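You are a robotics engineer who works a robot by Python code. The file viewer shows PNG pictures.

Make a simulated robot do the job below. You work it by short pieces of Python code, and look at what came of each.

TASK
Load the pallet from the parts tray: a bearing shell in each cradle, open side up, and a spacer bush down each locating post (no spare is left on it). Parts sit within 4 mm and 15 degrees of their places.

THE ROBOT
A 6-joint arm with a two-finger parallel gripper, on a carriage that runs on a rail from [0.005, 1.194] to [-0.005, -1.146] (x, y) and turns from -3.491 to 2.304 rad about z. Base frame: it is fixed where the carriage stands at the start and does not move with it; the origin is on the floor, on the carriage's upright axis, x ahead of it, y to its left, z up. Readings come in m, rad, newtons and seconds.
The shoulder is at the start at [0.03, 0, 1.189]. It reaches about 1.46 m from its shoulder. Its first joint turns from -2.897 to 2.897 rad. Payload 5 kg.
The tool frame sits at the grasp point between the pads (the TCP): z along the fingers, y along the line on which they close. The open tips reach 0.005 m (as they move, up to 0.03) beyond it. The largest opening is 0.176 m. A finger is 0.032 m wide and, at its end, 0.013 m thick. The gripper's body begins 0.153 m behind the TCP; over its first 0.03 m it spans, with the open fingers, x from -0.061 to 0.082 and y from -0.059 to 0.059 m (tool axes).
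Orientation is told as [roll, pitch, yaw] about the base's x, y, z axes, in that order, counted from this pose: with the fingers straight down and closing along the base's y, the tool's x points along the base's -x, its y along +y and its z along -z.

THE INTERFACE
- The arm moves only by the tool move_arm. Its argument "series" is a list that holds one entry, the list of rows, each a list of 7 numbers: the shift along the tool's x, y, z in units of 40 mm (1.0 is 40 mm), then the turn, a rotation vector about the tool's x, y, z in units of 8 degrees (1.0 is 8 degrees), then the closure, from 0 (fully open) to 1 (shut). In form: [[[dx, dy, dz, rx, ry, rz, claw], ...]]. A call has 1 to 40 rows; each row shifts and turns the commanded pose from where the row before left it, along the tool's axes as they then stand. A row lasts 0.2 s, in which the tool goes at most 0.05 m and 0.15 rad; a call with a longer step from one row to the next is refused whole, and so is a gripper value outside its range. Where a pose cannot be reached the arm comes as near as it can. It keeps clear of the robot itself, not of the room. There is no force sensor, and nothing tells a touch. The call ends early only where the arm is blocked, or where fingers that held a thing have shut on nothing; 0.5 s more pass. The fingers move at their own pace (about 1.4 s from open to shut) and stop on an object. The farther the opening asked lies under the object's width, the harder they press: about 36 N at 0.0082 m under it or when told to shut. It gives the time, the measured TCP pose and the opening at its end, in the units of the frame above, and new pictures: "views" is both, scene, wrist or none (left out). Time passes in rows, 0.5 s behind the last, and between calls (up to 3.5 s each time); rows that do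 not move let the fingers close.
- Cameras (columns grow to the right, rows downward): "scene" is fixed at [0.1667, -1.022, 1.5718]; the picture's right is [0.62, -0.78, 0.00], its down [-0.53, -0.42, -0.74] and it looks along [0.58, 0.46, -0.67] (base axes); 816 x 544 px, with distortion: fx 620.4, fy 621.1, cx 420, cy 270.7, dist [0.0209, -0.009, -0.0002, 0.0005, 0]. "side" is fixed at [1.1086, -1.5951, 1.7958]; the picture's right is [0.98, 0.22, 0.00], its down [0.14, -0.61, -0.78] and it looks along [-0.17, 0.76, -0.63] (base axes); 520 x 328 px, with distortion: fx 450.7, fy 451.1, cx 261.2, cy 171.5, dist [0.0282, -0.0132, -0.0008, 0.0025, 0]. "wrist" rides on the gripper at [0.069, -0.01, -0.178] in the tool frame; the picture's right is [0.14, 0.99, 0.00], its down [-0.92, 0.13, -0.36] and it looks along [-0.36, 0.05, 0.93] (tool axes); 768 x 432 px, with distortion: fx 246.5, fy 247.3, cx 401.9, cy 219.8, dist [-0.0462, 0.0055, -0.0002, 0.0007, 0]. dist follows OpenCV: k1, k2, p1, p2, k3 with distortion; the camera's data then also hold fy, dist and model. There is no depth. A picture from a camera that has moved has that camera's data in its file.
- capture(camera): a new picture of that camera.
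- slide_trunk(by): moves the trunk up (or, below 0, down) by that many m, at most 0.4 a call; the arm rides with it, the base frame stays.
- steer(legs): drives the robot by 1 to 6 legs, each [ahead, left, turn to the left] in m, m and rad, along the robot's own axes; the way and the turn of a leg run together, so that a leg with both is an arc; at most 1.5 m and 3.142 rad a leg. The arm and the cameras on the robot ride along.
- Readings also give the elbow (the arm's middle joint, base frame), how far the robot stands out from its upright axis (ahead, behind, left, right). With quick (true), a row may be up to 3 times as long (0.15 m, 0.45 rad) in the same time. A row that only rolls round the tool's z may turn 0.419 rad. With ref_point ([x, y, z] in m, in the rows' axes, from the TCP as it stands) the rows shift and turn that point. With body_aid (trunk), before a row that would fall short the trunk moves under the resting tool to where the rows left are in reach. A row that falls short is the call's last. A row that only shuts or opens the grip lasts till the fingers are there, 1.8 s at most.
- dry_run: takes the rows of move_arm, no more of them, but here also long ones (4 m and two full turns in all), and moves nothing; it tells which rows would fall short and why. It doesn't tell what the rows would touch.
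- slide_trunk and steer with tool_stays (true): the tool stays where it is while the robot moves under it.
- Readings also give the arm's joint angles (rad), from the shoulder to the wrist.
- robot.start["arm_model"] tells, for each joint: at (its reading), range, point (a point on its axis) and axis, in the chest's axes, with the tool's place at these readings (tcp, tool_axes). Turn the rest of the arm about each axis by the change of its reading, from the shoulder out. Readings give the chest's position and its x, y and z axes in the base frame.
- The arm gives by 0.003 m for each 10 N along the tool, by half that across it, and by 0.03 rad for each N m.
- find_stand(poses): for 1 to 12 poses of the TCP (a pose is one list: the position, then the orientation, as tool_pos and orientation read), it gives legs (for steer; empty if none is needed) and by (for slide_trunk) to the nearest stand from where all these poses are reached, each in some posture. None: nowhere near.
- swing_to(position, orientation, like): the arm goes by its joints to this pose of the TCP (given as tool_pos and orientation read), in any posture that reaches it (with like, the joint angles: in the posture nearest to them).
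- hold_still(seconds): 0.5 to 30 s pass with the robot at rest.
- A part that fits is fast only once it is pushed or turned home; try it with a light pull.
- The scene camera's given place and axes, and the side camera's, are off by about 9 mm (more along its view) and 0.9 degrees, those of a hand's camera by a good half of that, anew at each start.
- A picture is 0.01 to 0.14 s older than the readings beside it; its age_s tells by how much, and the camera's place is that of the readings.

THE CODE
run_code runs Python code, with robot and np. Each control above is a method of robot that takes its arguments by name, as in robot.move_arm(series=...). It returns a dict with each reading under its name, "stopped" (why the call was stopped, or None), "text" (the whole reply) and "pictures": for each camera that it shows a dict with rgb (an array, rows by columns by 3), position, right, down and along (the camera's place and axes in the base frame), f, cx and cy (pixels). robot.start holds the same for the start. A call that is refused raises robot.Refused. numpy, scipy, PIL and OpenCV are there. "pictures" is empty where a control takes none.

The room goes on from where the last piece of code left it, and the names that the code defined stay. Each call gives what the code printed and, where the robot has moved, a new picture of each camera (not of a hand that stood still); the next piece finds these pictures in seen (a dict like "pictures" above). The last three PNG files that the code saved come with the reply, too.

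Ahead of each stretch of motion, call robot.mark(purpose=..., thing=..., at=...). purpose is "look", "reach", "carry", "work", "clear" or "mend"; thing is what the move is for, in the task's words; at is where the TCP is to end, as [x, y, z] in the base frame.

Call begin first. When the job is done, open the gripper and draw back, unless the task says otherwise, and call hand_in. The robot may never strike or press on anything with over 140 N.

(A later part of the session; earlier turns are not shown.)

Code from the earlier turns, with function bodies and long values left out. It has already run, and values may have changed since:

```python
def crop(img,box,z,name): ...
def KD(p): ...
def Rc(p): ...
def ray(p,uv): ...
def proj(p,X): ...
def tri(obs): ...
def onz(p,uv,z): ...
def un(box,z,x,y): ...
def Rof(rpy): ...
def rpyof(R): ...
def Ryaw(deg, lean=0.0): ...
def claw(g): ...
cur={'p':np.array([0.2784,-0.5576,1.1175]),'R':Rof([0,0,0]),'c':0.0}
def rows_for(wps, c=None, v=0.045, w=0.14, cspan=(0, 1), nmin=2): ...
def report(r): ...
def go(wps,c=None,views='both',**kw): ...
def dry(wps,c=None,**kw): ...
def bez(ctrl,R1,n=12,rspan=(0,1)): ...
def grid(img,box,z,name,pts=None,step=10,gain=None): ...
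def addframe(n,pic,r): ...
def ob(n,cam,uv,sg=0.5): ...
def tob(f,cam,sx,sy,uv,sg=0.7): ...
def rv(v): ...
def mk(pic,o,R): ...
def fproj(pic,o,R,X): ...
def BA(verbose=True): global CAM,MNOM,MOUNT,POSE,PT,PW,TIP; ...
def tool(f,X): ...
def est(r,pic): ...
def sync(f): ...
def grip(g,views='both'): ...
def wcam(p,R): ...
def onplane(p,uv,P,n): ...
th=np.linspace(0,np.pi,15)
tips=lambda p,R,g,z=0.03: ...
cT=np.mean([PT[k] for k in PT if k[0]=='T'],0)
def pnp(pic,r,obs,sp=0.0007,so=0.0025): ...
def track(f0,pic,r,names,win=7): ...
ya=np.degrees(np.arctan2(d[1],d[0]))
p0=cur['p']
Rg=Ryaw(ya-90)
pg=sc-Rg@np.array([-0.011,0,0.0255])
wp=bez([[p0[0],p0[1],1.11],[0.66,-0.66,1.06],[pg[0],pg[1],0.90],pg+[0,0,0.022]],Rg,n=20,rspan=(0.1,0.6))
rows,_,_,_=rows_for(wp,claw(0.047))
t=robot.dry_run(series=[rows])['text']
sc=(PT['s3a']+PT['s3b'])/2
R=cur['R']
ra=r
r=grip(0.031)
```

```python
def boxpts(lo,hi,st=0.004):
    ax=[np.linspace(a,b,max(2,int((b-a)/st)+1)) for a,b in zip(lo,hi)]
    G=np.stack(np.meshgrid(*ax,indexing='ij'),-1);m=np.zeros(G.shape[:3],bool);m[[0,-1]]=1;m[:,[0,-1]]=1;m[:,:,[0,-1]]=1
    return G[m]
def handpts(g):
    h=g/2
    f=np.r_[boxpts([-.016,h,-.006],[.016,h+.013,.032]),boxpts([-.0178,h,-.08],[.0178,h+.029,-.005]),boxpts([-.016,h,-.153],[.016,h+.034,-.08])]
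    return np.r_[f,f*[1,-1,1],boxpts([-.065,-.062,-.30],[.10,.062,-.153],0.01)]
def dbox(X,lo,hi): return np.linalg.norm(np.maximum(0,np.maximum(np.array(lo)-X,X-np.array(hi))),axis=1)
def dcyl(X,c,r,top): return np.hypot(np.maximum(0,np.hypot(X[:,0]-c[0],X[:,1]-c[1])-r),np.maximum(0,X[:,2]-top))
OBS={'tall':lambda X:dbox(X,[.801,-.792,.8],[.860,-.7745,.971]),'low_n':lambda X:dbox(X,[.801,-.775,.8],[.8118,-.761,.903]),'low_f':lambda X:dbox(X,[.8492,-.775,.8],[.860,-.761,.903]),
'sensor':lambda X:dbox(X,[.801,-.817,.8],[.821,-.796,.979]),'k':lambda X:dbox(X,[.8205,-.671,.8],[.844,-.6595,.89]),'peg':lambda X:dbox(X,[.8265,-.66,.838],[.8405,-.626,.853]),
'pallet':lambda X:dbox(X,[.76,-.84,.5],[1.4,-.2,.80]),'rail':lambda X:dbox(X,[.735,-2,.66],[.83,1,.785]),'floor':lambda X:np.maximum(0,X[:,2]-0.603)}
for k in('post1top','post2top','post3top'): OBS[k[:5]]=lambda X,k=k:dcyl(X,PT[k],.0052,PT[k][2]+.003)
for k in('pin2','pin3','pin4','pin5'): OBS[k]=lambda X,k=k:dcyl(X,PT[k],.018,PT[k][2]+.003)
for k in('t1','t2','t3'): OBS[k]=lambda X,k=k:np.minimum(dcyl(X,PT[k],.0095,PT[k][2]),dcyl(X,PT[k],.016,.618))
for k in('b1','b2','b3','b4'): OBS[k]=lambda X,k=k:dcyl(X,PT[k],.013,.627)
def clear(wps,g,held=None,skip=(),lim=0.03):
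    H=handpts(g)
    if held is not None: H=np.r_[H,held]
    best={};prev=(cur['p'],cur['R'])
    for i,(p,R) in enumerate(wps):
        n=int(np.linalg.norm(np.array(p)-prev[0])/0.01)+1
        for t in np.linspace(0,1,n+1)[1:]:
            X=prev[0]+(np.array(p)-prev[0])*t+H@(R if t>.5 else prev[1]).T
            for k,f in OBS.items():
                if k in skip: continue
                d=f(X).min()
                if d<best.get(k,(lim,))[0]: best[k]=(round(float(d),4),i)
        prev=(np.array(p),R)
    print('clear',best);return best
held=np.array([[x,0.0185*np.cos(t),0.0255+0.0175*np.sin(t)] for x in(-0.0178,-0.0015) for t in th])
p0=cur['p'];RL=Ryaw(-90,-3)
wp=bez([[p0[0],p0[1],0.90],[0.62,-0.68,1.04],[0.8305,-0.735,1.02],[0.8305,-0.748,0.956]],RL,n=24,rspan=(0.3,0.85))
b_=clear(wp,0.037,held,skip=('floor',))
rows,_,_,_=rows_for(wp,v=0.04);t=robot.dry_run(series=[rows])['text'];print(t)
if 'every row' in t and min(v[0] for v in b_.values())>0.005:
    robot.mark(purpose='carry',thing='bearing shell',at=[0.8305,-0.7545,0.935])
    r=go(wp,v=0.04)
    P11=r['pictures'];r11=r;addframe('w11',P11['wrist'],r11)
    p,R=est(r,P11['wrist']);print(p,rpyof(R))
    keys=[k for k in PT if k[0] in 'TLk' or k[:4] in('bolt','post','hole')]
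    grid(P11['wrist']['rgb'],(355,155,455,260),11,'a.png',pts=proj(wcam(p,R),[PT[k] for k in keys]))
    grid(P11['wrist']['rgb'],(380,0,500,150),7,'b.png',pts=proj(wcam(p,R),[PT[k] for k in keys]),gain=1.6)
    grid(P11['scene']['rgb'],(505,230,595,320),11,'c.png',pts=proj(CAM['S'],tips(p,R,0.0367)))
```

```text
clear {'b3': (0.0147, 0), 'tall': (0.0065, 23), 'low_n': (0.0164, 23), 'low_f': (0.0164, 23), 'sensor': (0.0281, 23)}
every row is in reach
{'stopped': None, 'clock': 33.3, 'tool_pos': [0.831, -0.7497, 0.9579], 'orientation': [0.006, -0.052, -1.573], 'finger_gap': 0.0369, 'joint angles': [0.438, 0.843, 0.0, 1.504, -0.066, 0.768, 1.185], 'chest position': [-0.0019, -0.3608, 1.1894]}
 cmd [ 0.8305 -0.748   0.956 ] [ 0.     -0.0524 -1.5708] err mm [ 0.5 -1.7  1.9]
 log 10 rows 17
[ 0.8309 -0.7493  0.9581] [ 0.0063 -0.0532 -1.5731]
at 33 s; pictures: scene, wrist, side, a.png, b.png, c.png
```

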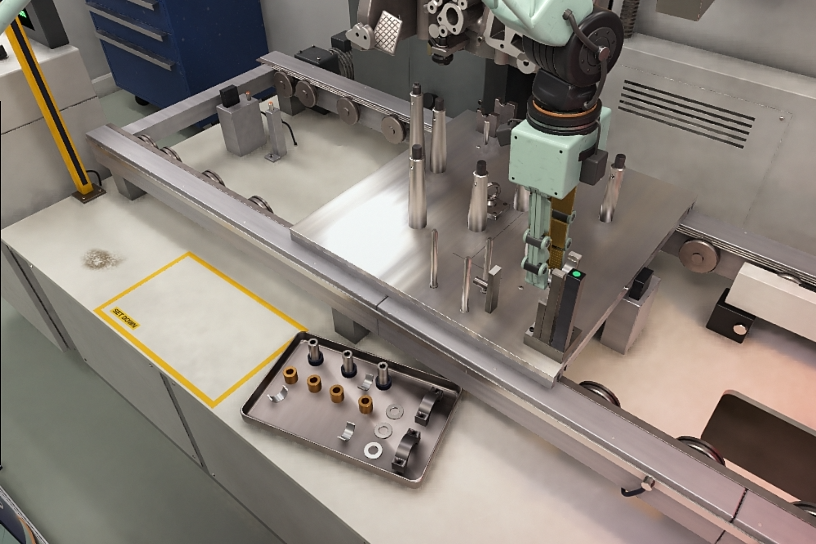

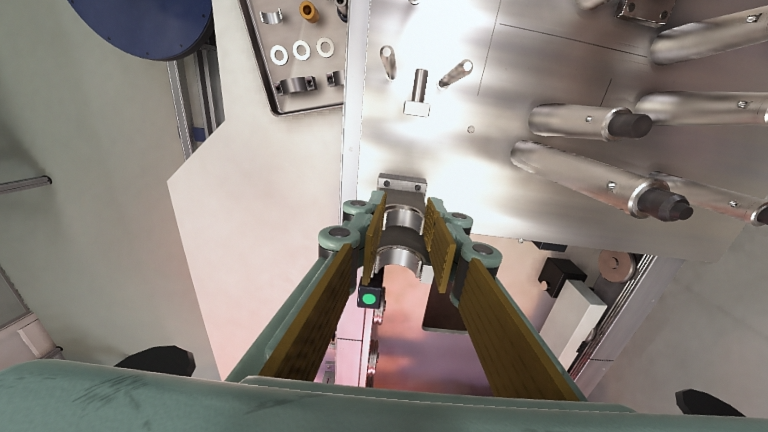

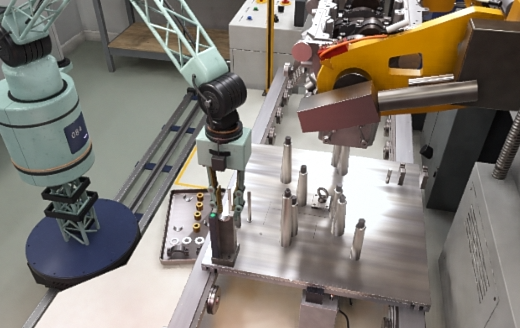

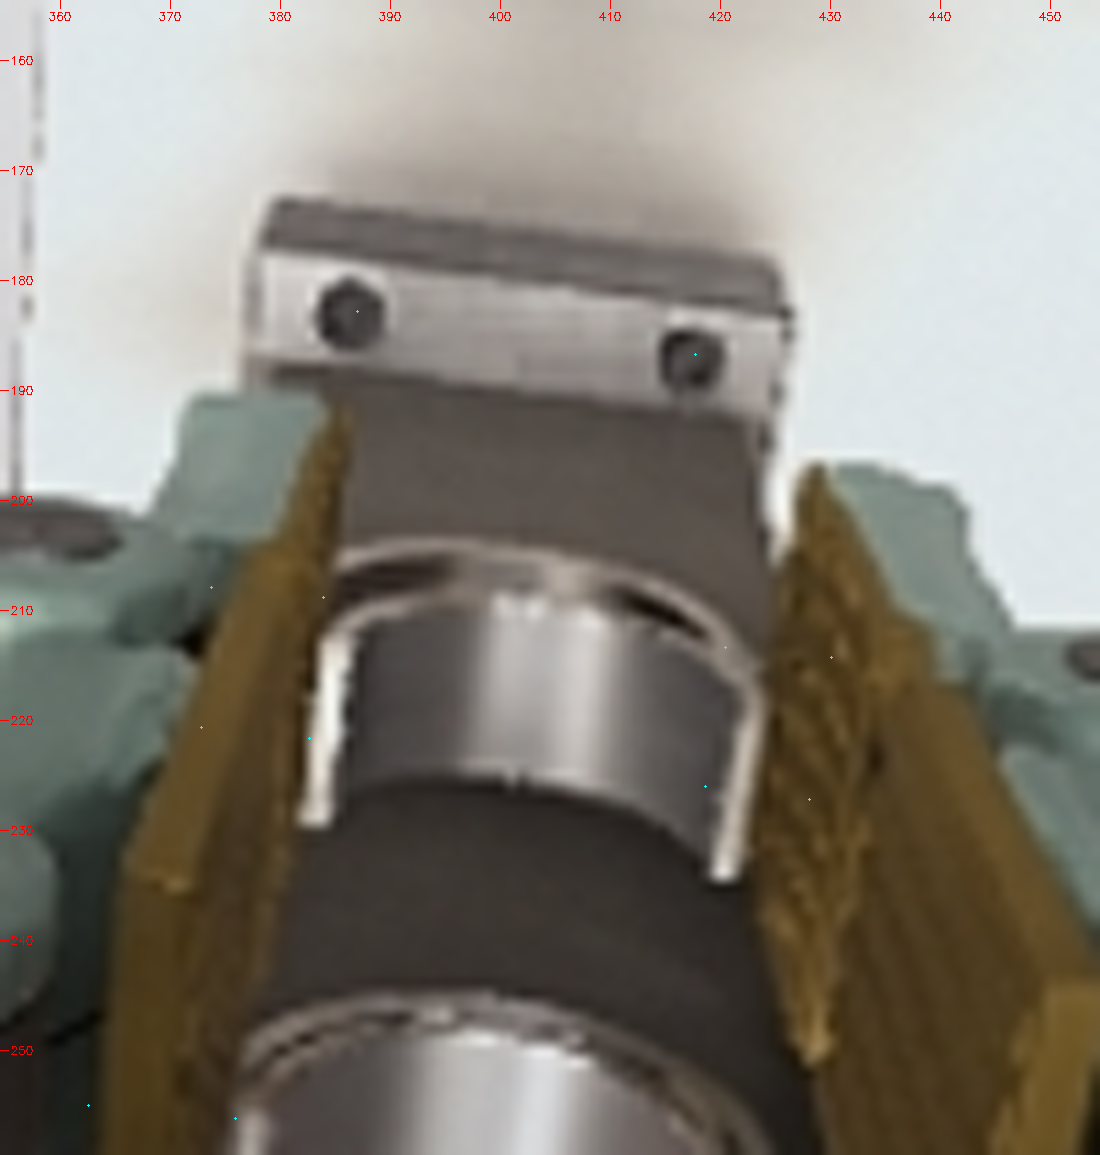

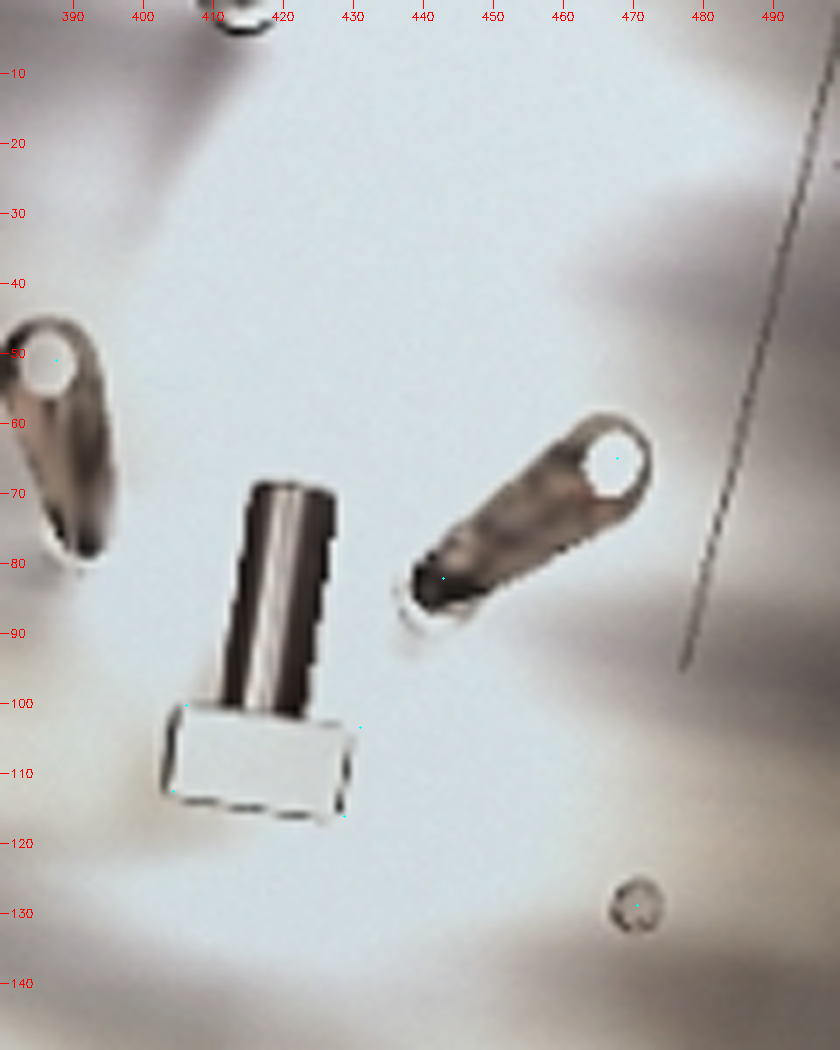

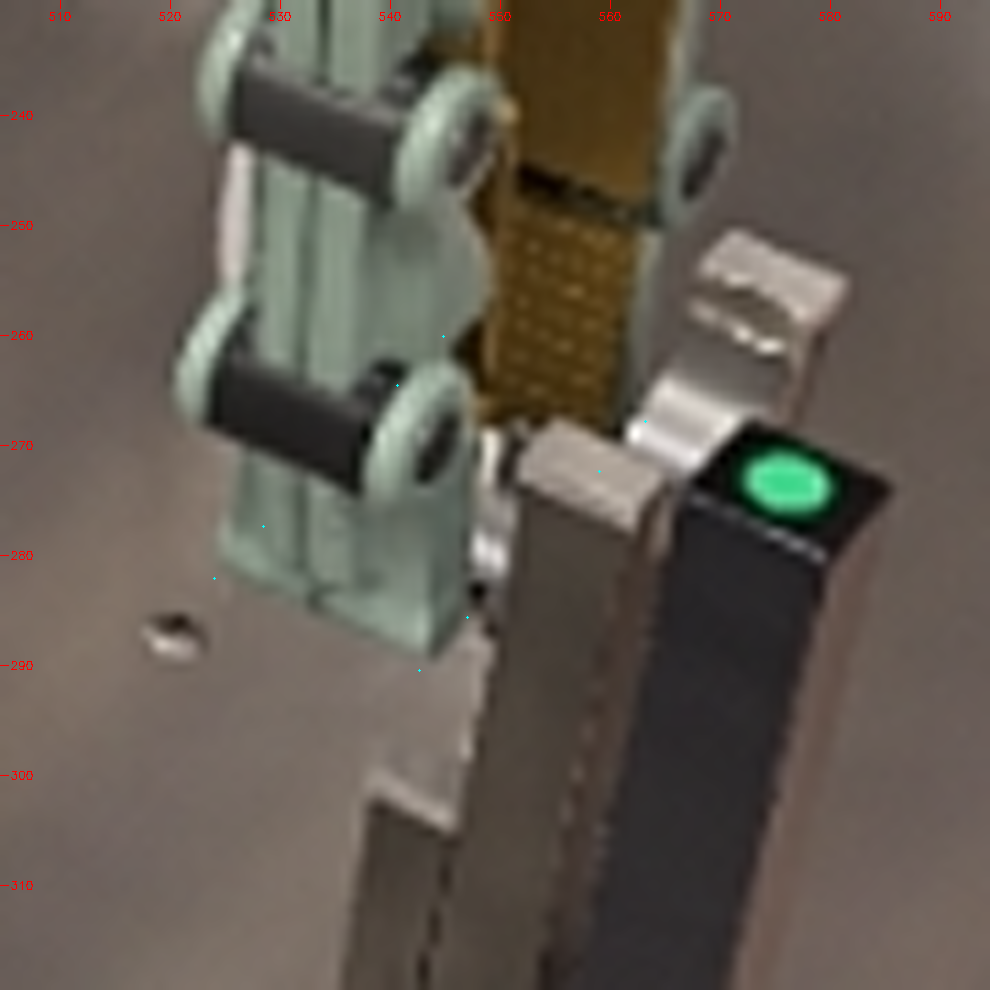

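```python
a11=(355,155)
for n,q in dict(bolt1=(351,315),bolt2=(691,359)).items(): ob(n,'w11',un(a11,11,*q),0.3)
for n,q in dict(hole=(636,907),post2top=(49,365),post3top=(613,464),k1=(176,706),k2=(163,795),k3=(339,820),k4=(352,727),peg=(293,486),lineB=(683,672)).items(): ob(n,'w11',un((380,0),7,*q),0.35 if n[0] in 'hp' and n!='peg' else 0.7)
def blob(img,box,mask):
    x0,y0,x1,y1=box;m=mask(img[y0:y1,x0:x1].astype(float));ys,xs=np.nonzero(m);return xs.mean()+x0,ys.mean()+y0
gm=lambda a:(a[...,1]-a[...,0]>50)
ob('green','w11',blob(P11['wrist']['rgb'],(358,288,380,310),gm),0.3)
tob('w11','w11',1,-1,un(a11,11,349,404));tob('w11','w11',1,1,un(a11,11,799,466))
BA([k for k in PT if k[0] in 'TL' or k[:4]=='post'])
p,R=POSE['w11'];C=CAM['w11'];print(p,rpyof(R))
sp=np.array([onplane(C,un(a11,11,*q),p+R[:,2]*0.0257,R[:,2]) for q in [(337,637),(314,826),(722,882),(755,700)]]);print((sp-p)@R,sp)
cL=np.mean([PT[k] for k in PT if k[0]=='L'],0);print(cL)
arcL=np.array([[cL[0]+0.0188*np.cos(t),PT['Lnip'][1],cL[2]-0.002-0.0188*np.sin(t)] for t in th])
arcT=np.array([[cL[0]+0.0188*np.cos(t),-0.7745,cT[2]-0.002-0.0188*np.sin(t)] for t in th])
grid(P11['wrist']['rgb'],(350,170,455,310),8,'a.png',pts=proj(C,np.r_[arcL,arcT,[PT[k] for k in keys]]))
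```

```text
S rms 0.34 []
D rms 0.24 []
w0 rms 0.23 []
w1 rms 0.41 [('s4a', array([-0.2,  1.4]))]
w3 rms 0.16 []
w5 rms 0.2 []
w6 rms 0.18 []
w9 rms 0.09 []
w11 rms 0.19 []
corr [[ 0.0031 -0.0066  0.0081 -0.0063  0.0086 -0.0103]
 [-0.001   0.0011  0.0018 -0.0014 -0.0047 -0.0022]
 [ 0.0011 -0.0022  0.0002 -0.0008  0.0059  0.0075]] [ 0.0005 -0.0005  0.    ] sd mount [0.0005 0.0005 0.0008 0.0019 0.0018 0.0019]
tip {'w0': 0.0049, 'w1': 0.0299, 'w3': 0.0299, 'w5': 0.0301, 'w6': 0.031, 'w9': 0.0305, 'w11': 0.0313} [0.0158 0.    ]
post1top [ 0.8175 -0.5512  0.9243] [2.4 2.4 2.9]
post1bot [ 0.817  -0.553   0.7984] [1.2 1.1 2. ]
post2top [ 0.802  -0.6297  0.9169] [0.5 0.7 1.9]
post3top [ 0.8636 -0.6308  0.9164] [0.6 0.7 2.1]
post3bot [ 0.8629 -0.6311  0.7968] [2.4 2.3 3.3]
Tnop [ 0.8009 -0.7743  0.97  ] [0.7 0.7 1.1]
Tnip [ 0.8113 -0.774   0.9701] [0.7 0.7 1.1]
Tnom [ 0.8009 -0.792   0.97  ] [0.7 0.7 1.1]
Tnim [ 0.8112 -0.7915  0.9701] [0.7 0.8 1.1]
Tfip [ 0.8491 -0.7746  0.9702] [0.7 0.7 1.1]
Tfop [ 0.8592 -0.7744  0.9702] [0.7 0.7 1.1]
Lnop [ 0.8016 -0.7616  0.9023] [0.6 0.6 1.2]
Lnip [ 0.8118 -0.7612  0.9024] [0.6 0.6 1.2]
Lnom [ 0.8018 -0.7756  0.9023] [0.6 0.6 1.2]
Lnim [ 0.8119 -0.7755  0.9023] [0.6 0.7 1.2]
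Lfip [ 0.8489 -0.7614  0.9023] [0.6 0.7 1.2]
Lfop [ 0.8587 -0.7612  0.9023] [0.6 0.7 1.2]
Lfim [ 0.8493 -0.7756  0.9023] [0.6 0.7 1.2]
Lfom [ 0.8592 -0.7757  0.9023] [0.6 0.7 1.2]
Tfom [ 0.8603 -0.7917  0.9701] [1.1 0.9 1.1]
Tfim [ 0.8496 -0.792   0.9701] [1.1 0.9 1.1]
[ 0.8314 -0.749   0.9579] [ 0.0058 -0.0529 -1.5729]
[[-0.0017 -0.0169  0.0257]
 [-0.0181 -0.017   0.0257]
 [-0.0187  0.0169  0.0257]
 [-0.0026  0.017   0.0257]] [[ 0.8147 -0.7519  0.9322]
 [ 0.8145 -0.7684  0.9331]
 [ 0.8484 -0.769   0.9333]
 [ 0.8485 -0.7529  0.9324]]
[ 0.8304 -0.7685  0.9023]
at 33 s; pictures: a.png
```

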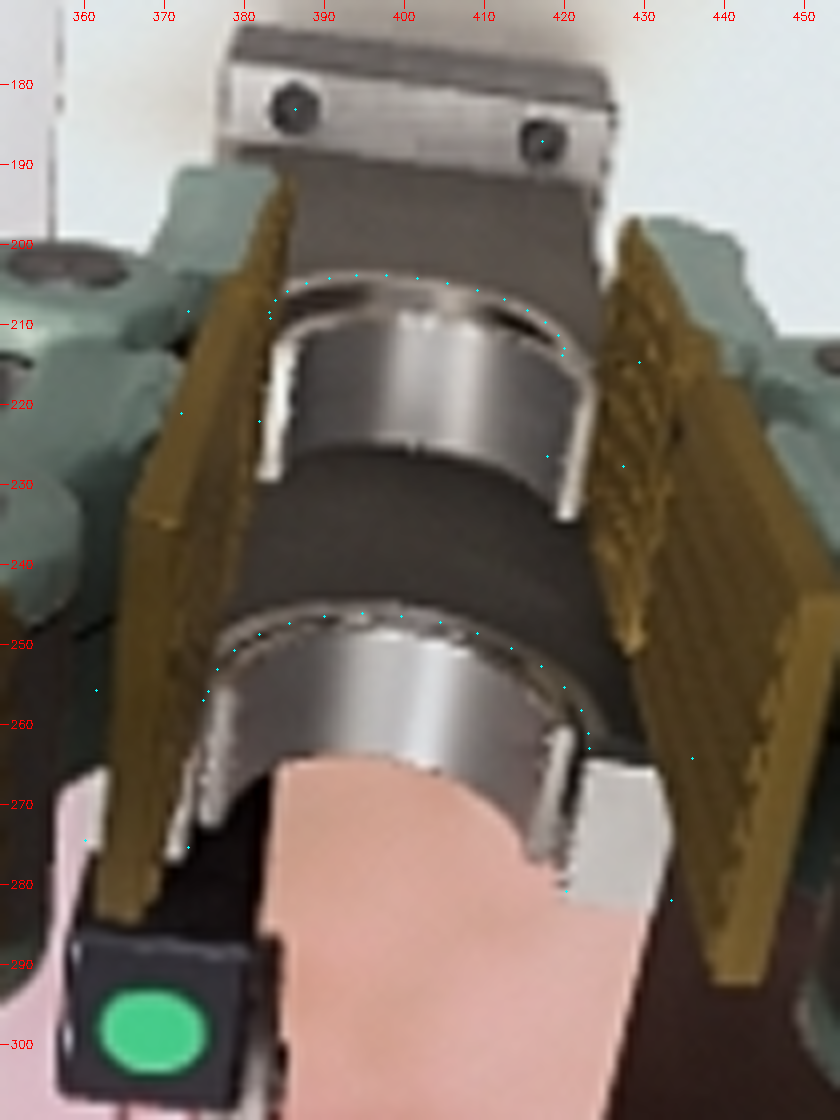

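```python
cur['p']=POSE['w11'][0].copy();p0=cur['p']
RL2=rv([0,0,np.radians(0.6)])@cur['R']
r=go(bez([p0+[-0.001,-0.005,-0.010],p0+[-0.001,-0.005,-0.0225]],RL2,n=6),v=0.01)
P12=r['pictures'];r12=r
cn=['bolt1','bolt2','hole','post2top','post3top','k2','green','lineB']
p,R=pnp(P12['wrist'],r,track('w11',P12['wrist'],r,cn,win=9));print(p,rpyof(R))
spt=(sp-POSE['w11'][0])@POSE['w11'][1];print(p+spt@R.T,(p+spt@R.T).mean(0))
grid(P12['wrist']['rgb'],(350,170,455,330),7,'a.png',pts=proj(wcam(p,R),np.r_[arcL,arcT,[PT[k] for k in keys]]))
grid(P12['scene']['rgb'],(505,230,595,320),11,'c.png',pts=proj(CAM['S'],tips(p,R,0.0367)))
```

```text
{'stopped': None, 'clock': 34.4, 'tool_pos': [0.8303, -0.7533, 0.936], 'orientation': [0.005, -0.054, -1.563], 'finger_gap': 0.0369, 'joint angles': [0.442, 0.866, 0.0, 1.508, -0.068, 0.74, 1.173], 'chest position': [-0.0018, -0.3608, 1.1894]}
 cmd [ 0.8304 -0.754   0.9354] [-0.     -0.0524 -1.5603] err mm [-0.0866  0.6556  0.6406]
 log 11 rows 4
pnp rms px 0.28628057870530416 [-0.0001 -0.0002 -0.0001 -0.001  -0.003  -0.0006]
[ 0.8298 -0.7535  0.9362] [ 0.0087 -0.0538 -1.5646]
[[ 0.8131 -0.7566  0.9105]
 [ 0.8131 -0.7731  0.9114]
 [ 0.847  -0.7734  0.9117]
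 [ 0.847  -0.7573  0.9109]] [ 0.83   -0.7651  0.9111]
at 34 s; pictures: scene, wrist, side, a.png, c.png
```

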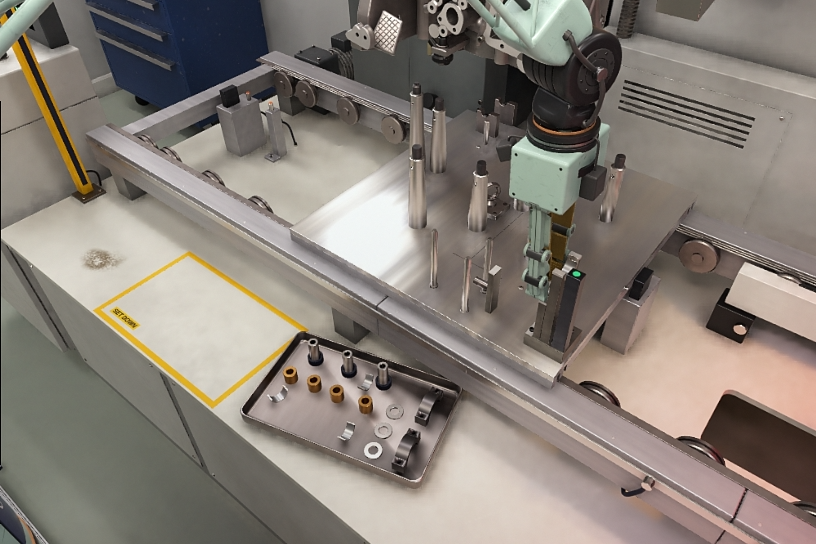

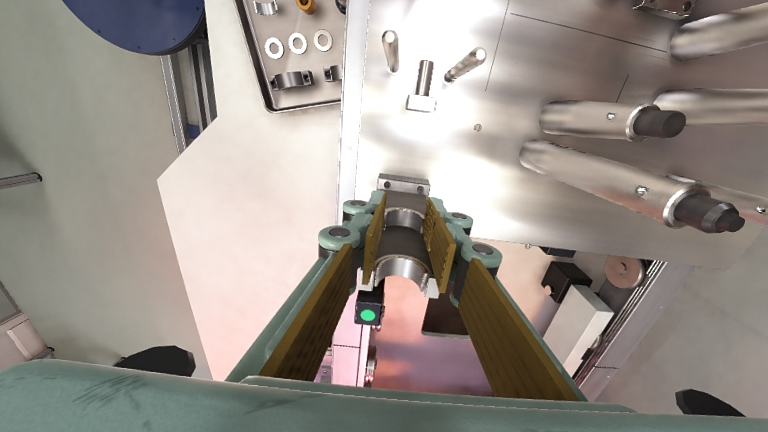

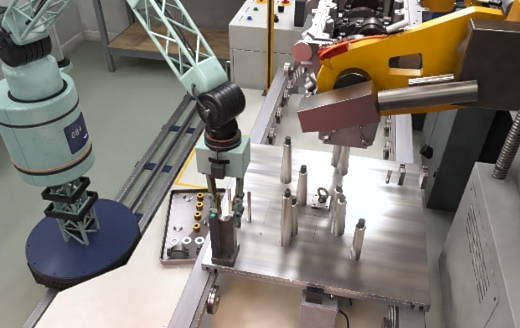

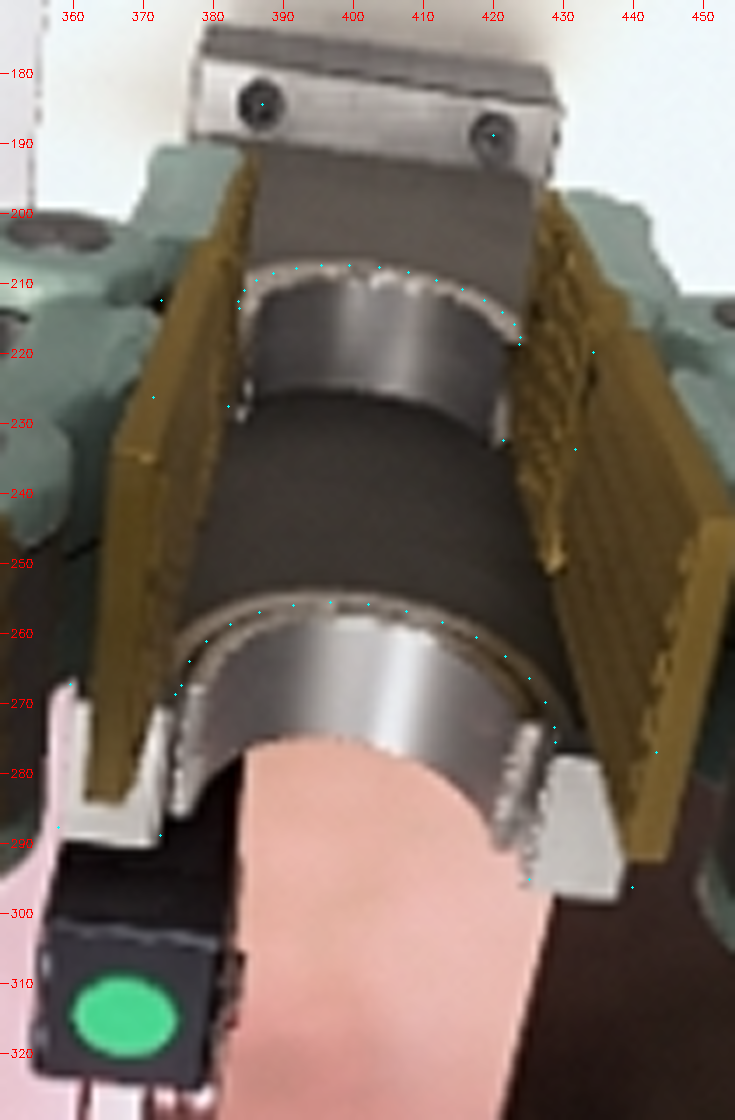

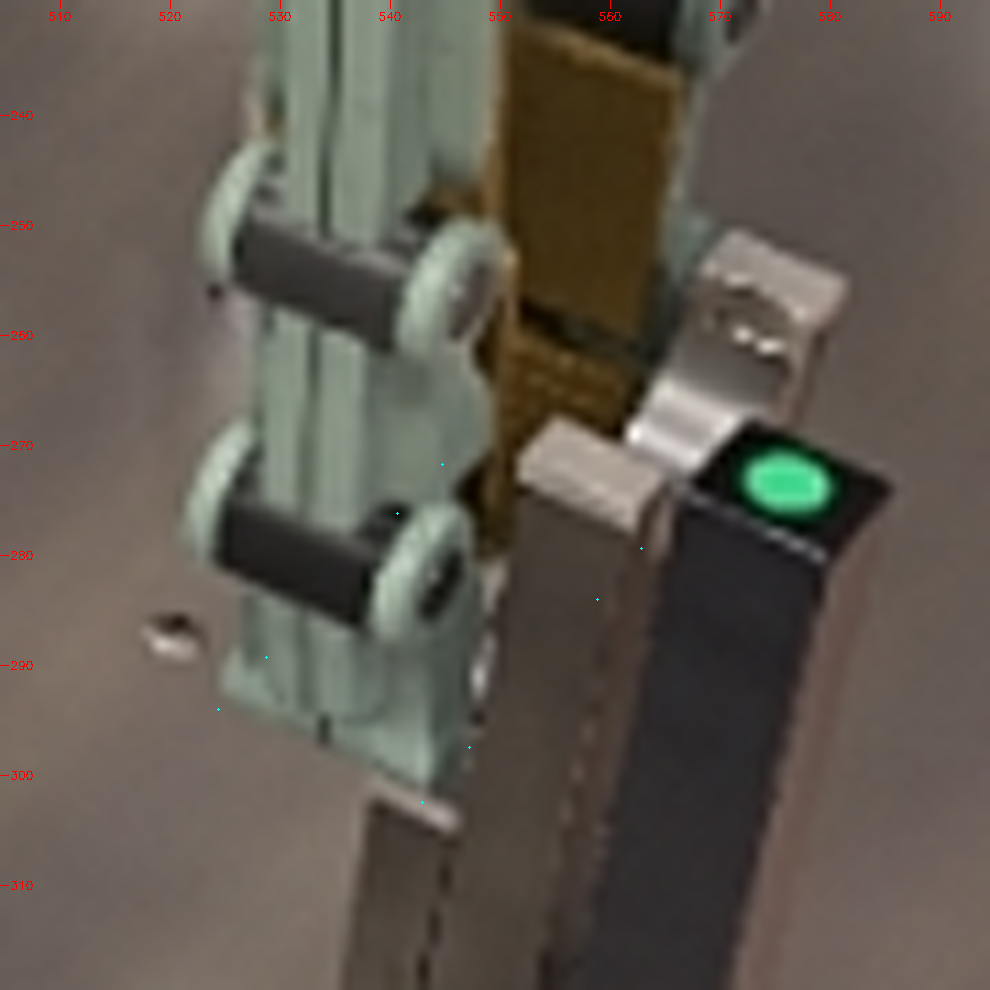

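```python
d=np.array([0.0002,-0.0007,-0.0009]);dt=cur['R'].T@d/0.04
c=claw(0.043)
robot.mark(purpose='clear',thing='bearing shell',at=[float(x) for x in cur['p']+d])
r=robot.move_arm(series=[[[*map(float,dt),0,0,0,cur['c']],[0,0,0,0,0,0,claw(0.035)],[0,0,0,0,0,0,claw(0.039)],[0,0,0,0,0,0,c]]],views='both')
cur['p']=cur['p']+d;cur['c']=c;report(r)
P13=r['pictures'];r13=r
p,R=pnp(P13['wrist'],r,track('w11',P13['wrist'],r,cn,win=9));print(p,rpyof(R))
grid(P13['wrist']['rgb'],(365,175,445,265),12,'a.png',pts=proj(wcam(p,R),np.r_[arcL,arcT,[PT[k] for k in keys]]),gain=0.7)
grid(P13['scene']['rgb'],(505,230,595,320),11,'c.png')
```

```text
{'stopped': None, 'clock': 35.5, 'tool_pos': [0.83, -0.7536, 0.9359], 'orientation': [0.002, -0.054, -1.565], 'finger_gap': 0.0425, 'joint angles': [0.442, 0.867, 0.0, 1.506, -0.072, 0.745, 1.176], 'chest position': [-0.0019, -0.3607, 1.1894]}
 cmd [ 0.8306 -0.7547  0.9345] [-0.     -0.0524 -1.5603] err mm [-0.5866  1.0556  1.4406]
pnp rms px 0.2417139306975627 [-0.     -0.0002 -0.     -0.0016 -0.0028  0.0006]
[ 0.8297 -0.7536  0.9363] [ 0.0049 -0.0554 -1.565 ]
at 36 s; pictures: scene, wrist, side, a.png, c.png
```

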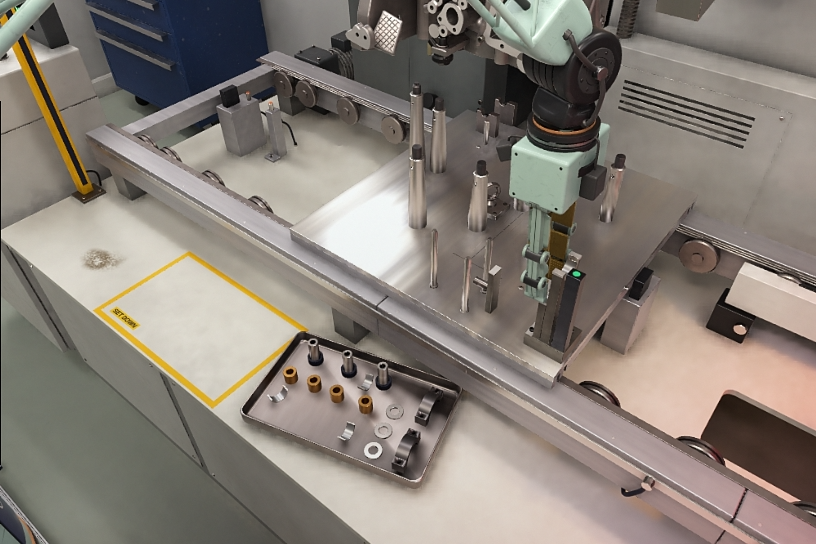

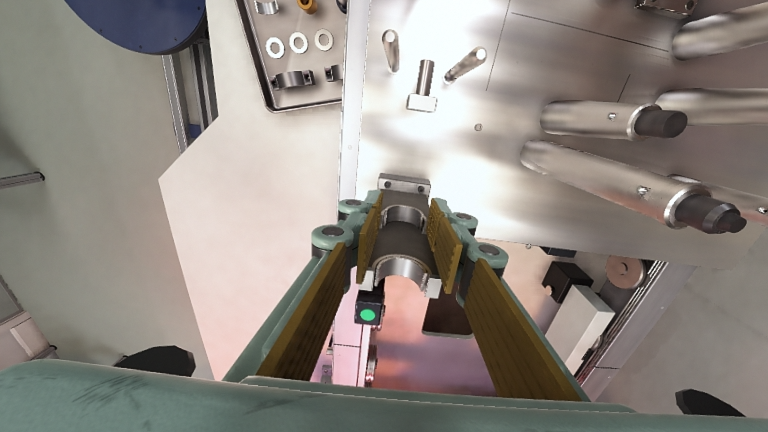

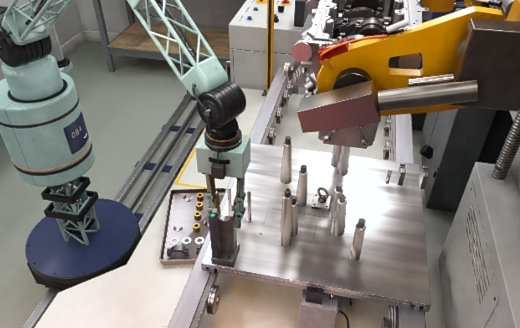

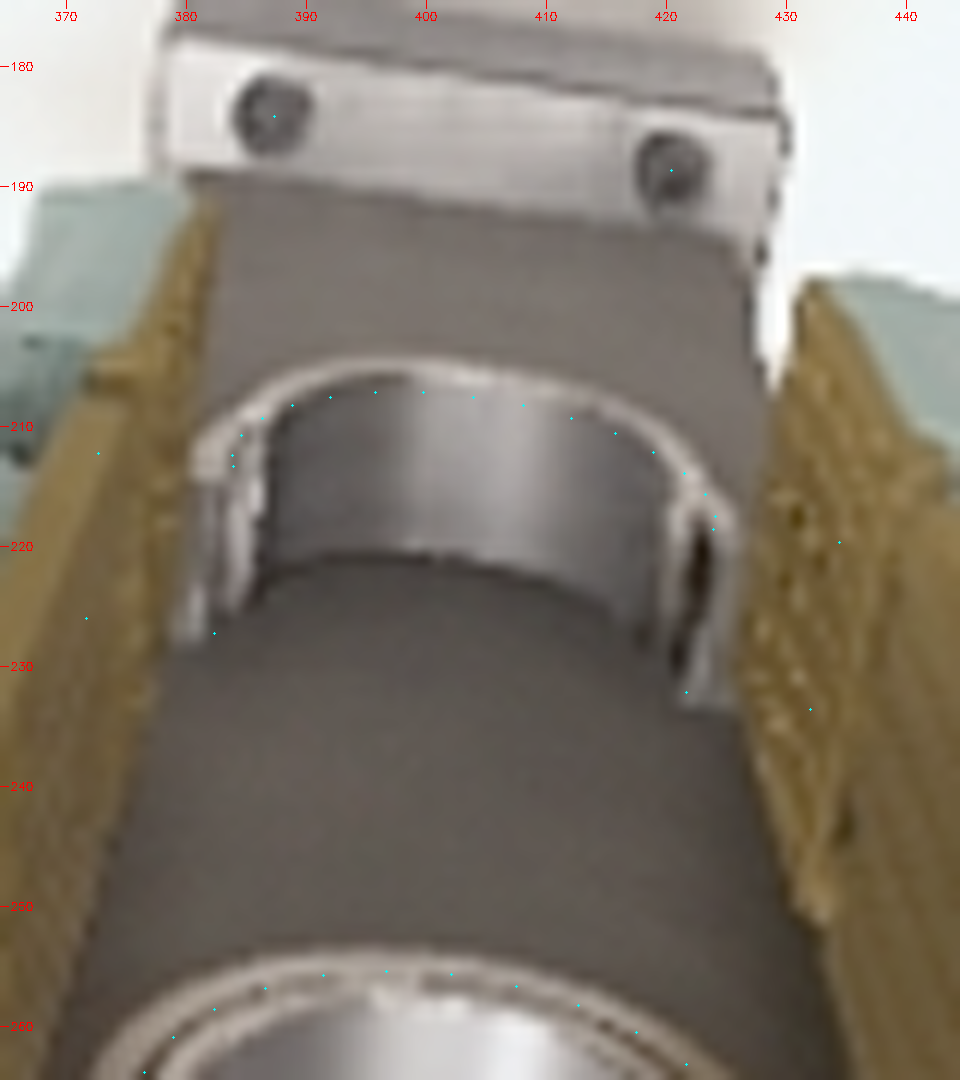

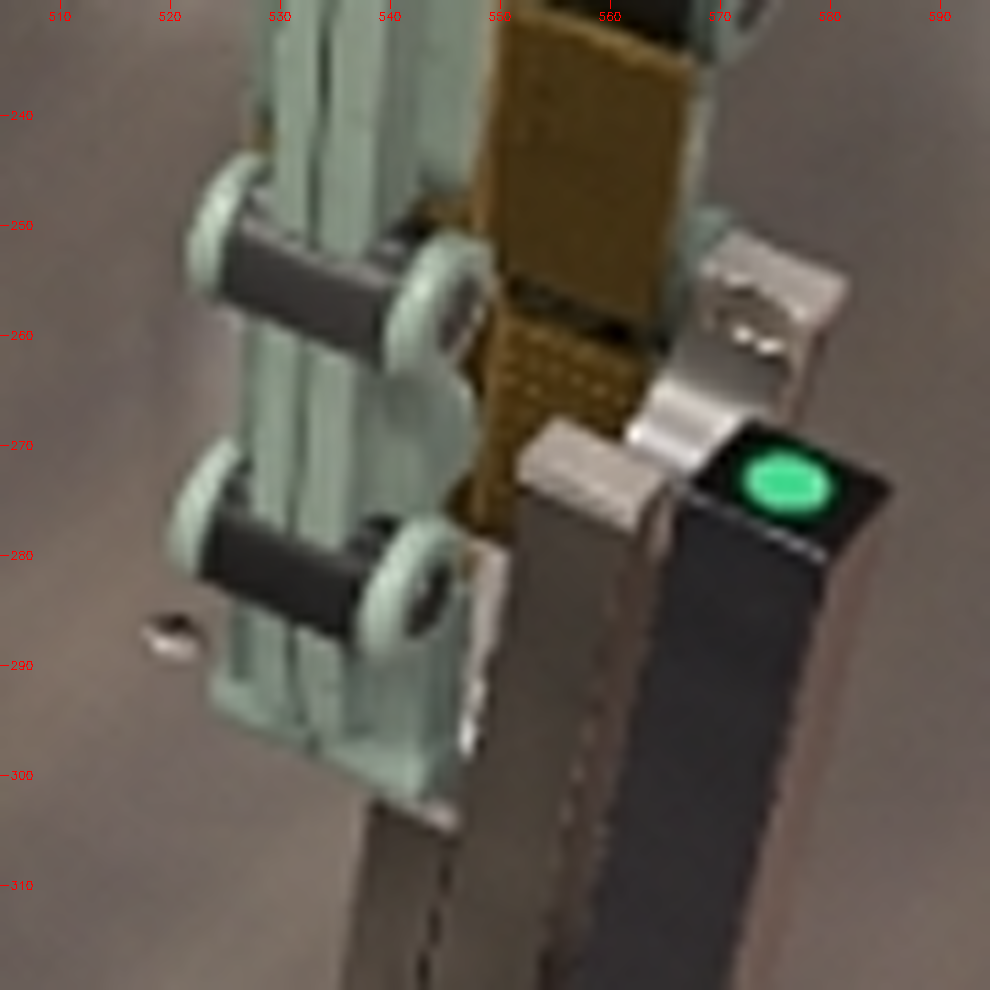

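```python
C=wcam(p,R);a=(365,175)
print('inner bottom',[onz(C,un(a,12,*q),0.8838) for q in[(455,381),(437,560)]],'outer',onz(C,un(a,12,457,358),0.8813))
print('rims',[onz(C,un(a,12,*q),0.8985) for q in[(252,420),(235,607),(683,488),(657,668)]])
print('horn/tall seam',[onz(C,un(a,12,*q),0.9023) for q in[(190,645),(705,708)]])
hb=np.array([[0.013*np.cos(t),0.013*np.sin(t),z] for t in np.linspace(0,6.28,16) for z in(0.02,0.03,0.04)])
keep=dict(cur)
for k in('post1','post2','post3'):
    for yaw in(-90,-75,-60,-45,-30,-15,0,15,30,45):
        X=PT[k+'top'];cur['p']=np.array([X[0],X[1],0.97]);cur['R']=Ryaw(yaw)
        print(k,yaw,end=' ');clear([([X[0],X[1],0.845],Ryaw(yaw))],0.033,None,skip=(k,'pallet'))
for k in('b1','b2','b3','b4'):
    for yaw in(-90,-75,-60,-45,-30):
        X=PT[k];cur['p']=np.array([X[0],X[1],0.72]);cur['R']=Ryaw(yaw)
        print(k,yaw,end=' ');clear([([X[0],X[1],0.64],Ryaw(yaw))],0.036,None,skip=(k,'floor'))
cur.update(keep)
print(tri([(CAM['S'],un((295,330),10,670,585)),(CAM['w5'],un((295,0),9,540,220))]),tri([(CAM['S'],un((295,330),10,748,448)),(CAM['w5'],un((295,0),9,672,200))]))
```

```text
inner bottom [array([ 0.8286, -0.7592,  0.8838]), array([ 0.8293, -0.7753,  0.8838])] outer [ 0.8287 -0.7581  0.8813]
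rims [array([ 0.8128, -0.7589,  0.8985]), array([ 0.8132, -0.7749,  0.8985]), array([ 0.8466, -0.76  ,  0.8985]), array([ 0.8472, -0.7756,  0.8985])]
horn/tall seam [array([ 0.8101, -0.7768,  0.9023]), array([ 0.851 , -0.7767,  0.9023])]
post1 -90 clear {'rail': (0.028, 0)}
post1 -75 clear {'rail': (0.028, 0)}
post1 -60 clear {'rail': (0.028, 0)}
post1 -45 clear {'post2': (0.028, 0), 'rail': (0.028, 0)}
post1 -30 clear {'post2': (0.0225, 0), 'rail': (0.028, 0)}
post1 -15 clear {'post2': (0.0247, 0), 'peg': (0.0265, 0), 'rail': (0.028, 0)}
post1 0 clear {'post2': (0.0234, 0), 'peg': (0.0293, 0), 'rail': (0.028, 0)}
post1 15 clear {'post2': (0.0241, 0), 'peg': (0.0291, 0), 'rail': (0.028, 0)}
post1 30 clear {'peg': (0.0265, 0), 'rail': (0.028, 0)}
post1 45 clear {'rail': (0.028, 0)}
post2 -90 clear {'post3': (0.0082, 0), 'k': (0.012, 0), 'peg': (0.0, 0), 'rail': (0.028, 0)}
post2 -75 clear {'post3': (0.0066, 0), 'k': (0.0168, 0), 'peg': (0.0, 0), 'rail': (0.028, 0)}
post2 -60 clear {'post3': (0.0105, 0), 'k': (0.0226, 0), 'peg': (0.0, 0), 'rail': (0.028, 0)}
post2 -45 clear {'post3': (0.0213, 0), 'k': (0.0184, 0), 'post1': (0.0275, 0), 'peg': (0.0, 0), 'rail': (0.028, 0)}
post2 -30 clear {'k': (0.0131, 0), 'post1': (0.0219, 0), 'peg': (0.0018, 0), 'rail': (0.028, 0)}
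post2 -15 clear {'k': (0.0078, 0), 'post1': (0.0242, 0), 'peg': (0.0082, 0), 'rail': (0.028, 0)}
post2 0 clear {'k': (0.0007, 0), 'post1': (0.0228, 0), 'peg': (0.0067, 0), 'rail': (0.028, 0)}
post2 15 clear {'k': (0.0, 0), 'post1': (0.0236, 0), 'peg': (0.0, 0), 'rail': (0.028, 0)}
post2 30 clear {'k': (0.0, 0), 'peg': (0.0, 0), 'post3': (0.0299, 0), 'rail': (0.028, 0)}
post2 45 clear {'post3': (0.0199, 0), 'k': (0.0, 0), 'peg': (0.0, 0), 'rail': (0.028, 0)}
post3 -90 clear {'post2': (0.0079, 0), 'k': (0.0109, 0), 'peg': (0.0, 0), 'rail': (0.0283, 0)}
post3 -75 clear {'post2': (0.0063, 0), 'k': (0.0, 0), 'peg': (0.0, 0), 'rail': (0.028, 0)}
post3 -60 clear {'post2': (0.0105, 0), 'k': (0.0, 0), 'peg': (0.0, 0), 'rail': (0.028, 0)}
post3 -45 clear {'post2': (0.0213, 0), 'k': (0.0, 0), 'peg': (0.0, 0), 'rail': (0.028, 0)}
post3 -30 clear {'k': (0.0, 0), 'peg': (0.0, 0), 'rail': (0.0284, 0)}
post3 -15 clear {'k': (0.0, 0), 'peg': (0.0, 0), 'rail': (0.0299, 0)}
post3 0 clear {'k': (0.0018, 0), 'peg': (0.0053, 0)}
post3 15 clear {'k': (0.0088, 0), 'peg': (0.0068, 0), 'rail': (0.0299, 0)}
post3 30 clear {'k': (0.0136, 0), 'peg': (0.0006, 0), 'post2': (0.0299, 0), 'rail': (0.0284, 0)}
post3 45 clear {'post2': (0.0199, 0), 'k': (0.0192, 0), 'peg': (0.0, 0), 'rail': (0.028, 0)}
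b1 -90 clear {'t1': (0.0061, 0), 'b2': (0.0217, 0)}
b1 -75 clear {'t1': (0.0031, 0), 'b2': (0.0273, 0)}
b1 -60 clear {'t1': (0.0086, 0), 'b2': (0.0221, 0)}
b1 -45 clear {'t1': (0.017, 0), 'b2': (0.0166, 0)}
b1 -30 clear {'b2': (0.0091, 0), 't1': (0.0245, 0)}
b2 -90 clear {'t1': (0.0186, 0), 't2': (0.0132, 0), 'b1': (0.0217, 0), 'b3': (0.0226, 0)}
b2 -75 clear {'t1': (0.0087, 0), 't2': (0.0186, 0), 'b1': (0.0273, 0), 'b3': (0.0252, 0)}
b2 -60 clear {'t1': (0.0086, 0), 'b3': (0.0197, 0), 'b1': (0.0221, 0), 't2': (0.0275, 0)}
b2 -45 clear {'t1': (0.0103, 0), 'b1': (0.0166, 0), 'b3': (0.0137, 0)}
b2 -30 clear {'t1': (0.0075, 0), 'b1': (0.0091, 0), 'b3': (0.0064, 0)}
b3 -90 clear {'t2': (0.0033, 0), 'b2': (0.0226, 0), 'b4': (0.0297, 0)}
b3 -75 clear {'t2': (0.006, 0), 'b2': (0.0252, 0)}
b3 -60 clear {'t2': (0.0059, 0), 'b2': (0.0197, 0), 'b4': (0.0294, 0), 'rail': (0.0258, 0)}
b3 -45 clear {'t2': (0.0033, 0), 'b2': (0.0137, 0), 'b4': (0.0232, 0), 'rail': (0.0224, 0)}
b3 -30 clear {'t2': (0.0113, 0), 'b2': (0.0064, 0), 'b4': (0.0161, 0), 'rail': (0.0247, 0)}
b4 -90 clear {'t3': (0.0063, 0), 'b3': (0.0297, 0)}
b4 -75 clear {'t3': (0.0069, 0), 'rail': (0.0205, 0)}
b4 -60 clear {'t3': (0.0038, 0), 'rail': (0.0123, 0), 'b3': (0.0294, 0)}
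b4 -45 clear {'t3': (0.0106, 0), 'b3': (0.0232, 0), 'rail': (0.0099, 0)}
b4 -30 clear {'t3': (0.0186, 0), 'b3': (0.0161, 0), 'rail': (0.0115, 0)}
(array([ 0.6612, -0.5024,  0.6154]), [array([-0., -0.]), array([0., 0.])]) (array([ 0.6936, -0.4942,  0.6172]), [array([0.2, 0.1]), array([-0. , -0.2])])
at 36 s; pictures: none, as the robot has not moved
```

```python
OBS['s1']=lambda X:np.minimum(dcyl(X,PT['s1a'],.009,.62),dcyl(X,PT['s1b'],.009,.62))
OBS['s4']=lambda X:np.minimum(dcyl(X,PT['s4a'],.009,.62),dcyl(X,PT['s4b'],.009,.62))
OBS['s5']=lambda X:np.minimum(dcyl(X,[.6605,-.503],.009,.62),dcyl(X,[.6936,-.494],.009,.62))
cur['p']=np.array([0.8302,-0.7542,0.935]);cur['R']=Rof([0.003,-0.053,-1.562])
p0=cur['p'];B=PT['b2'];Rg=Ryaw(-47)
wp=bez([p0+[0,0.025,0.07],[0.72,-0.70,1.04],[B[0],B[1],0.92],[B[0],B[1],0.675]],Rg,n=24,rspan=(0.15,0.6))
b_=clear(wp,0.04,None,skip=('floor',))
rows,_,_,_=rows_for(wp,claw(0.037));t=robot.dry_run(series=[rows])['text'];print(t)
if 'every row' in t and min(v[0] for k,v in b_.items() if v[1]>0)>0.005:
    robot.mark(purpose='reach',thing='spacer bush',at=[float(B[0]),float(B[1]),0.645])
    r=go(wp,claw(0.037),cspan=(0.15,0.4))
    P14=r['pictures'];r14=r;addframe('w14',P14['wrist'],r14)
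    p,R=est(r,P14['wrist']);print(p,rpyof(R))
    tk=['b1','b2','b3','b4','t1','t2','t3','wa','wb','wc','s1a','s1b','s4a','s4b']
    grid(P14['wrist']['rgb'],(335,135,515,285),7,'a.png',pts=proj(wcam(p,R),[PT[k] for k in tk]))
```

```text
clear {'tall': (0.0045, 0), 'low_n': (0.006, 0), 'low_f': (0.0062, 0), 'sensor': (0.026, 0), 't1': (0.0243, 23), 'b2': (0.0175, 23), 'b3': (0.0217, 23), 'b1': (0.0237, 23)}
every row is in reach
{'stopped': None, 'clock': 39.0, 'tool_pos': [0.6131, -0.4216, 0.6751], 'orientation': [-0.003, -0.001, -0.82], 'finger_gap': 0.0374, 'joint angles': [0.108, 1.038, 0.0, 2.187, 0.016, -0.084, 0.698], 'chest position': [-0.002, -0.3609, 1.1894]}
 cmd [ 0.6147 -0.4218  0.675 ] [ 0.      0.     -0.8203] err mm [-1.552   0.1663  0.1   ]
 log 12 rows 15
[ 0.6134 -0.4216  0.6748] [-0.0028 -0.0009 -0.8199]
at 39 s; pictures: scene, wrist, side, a.png
```

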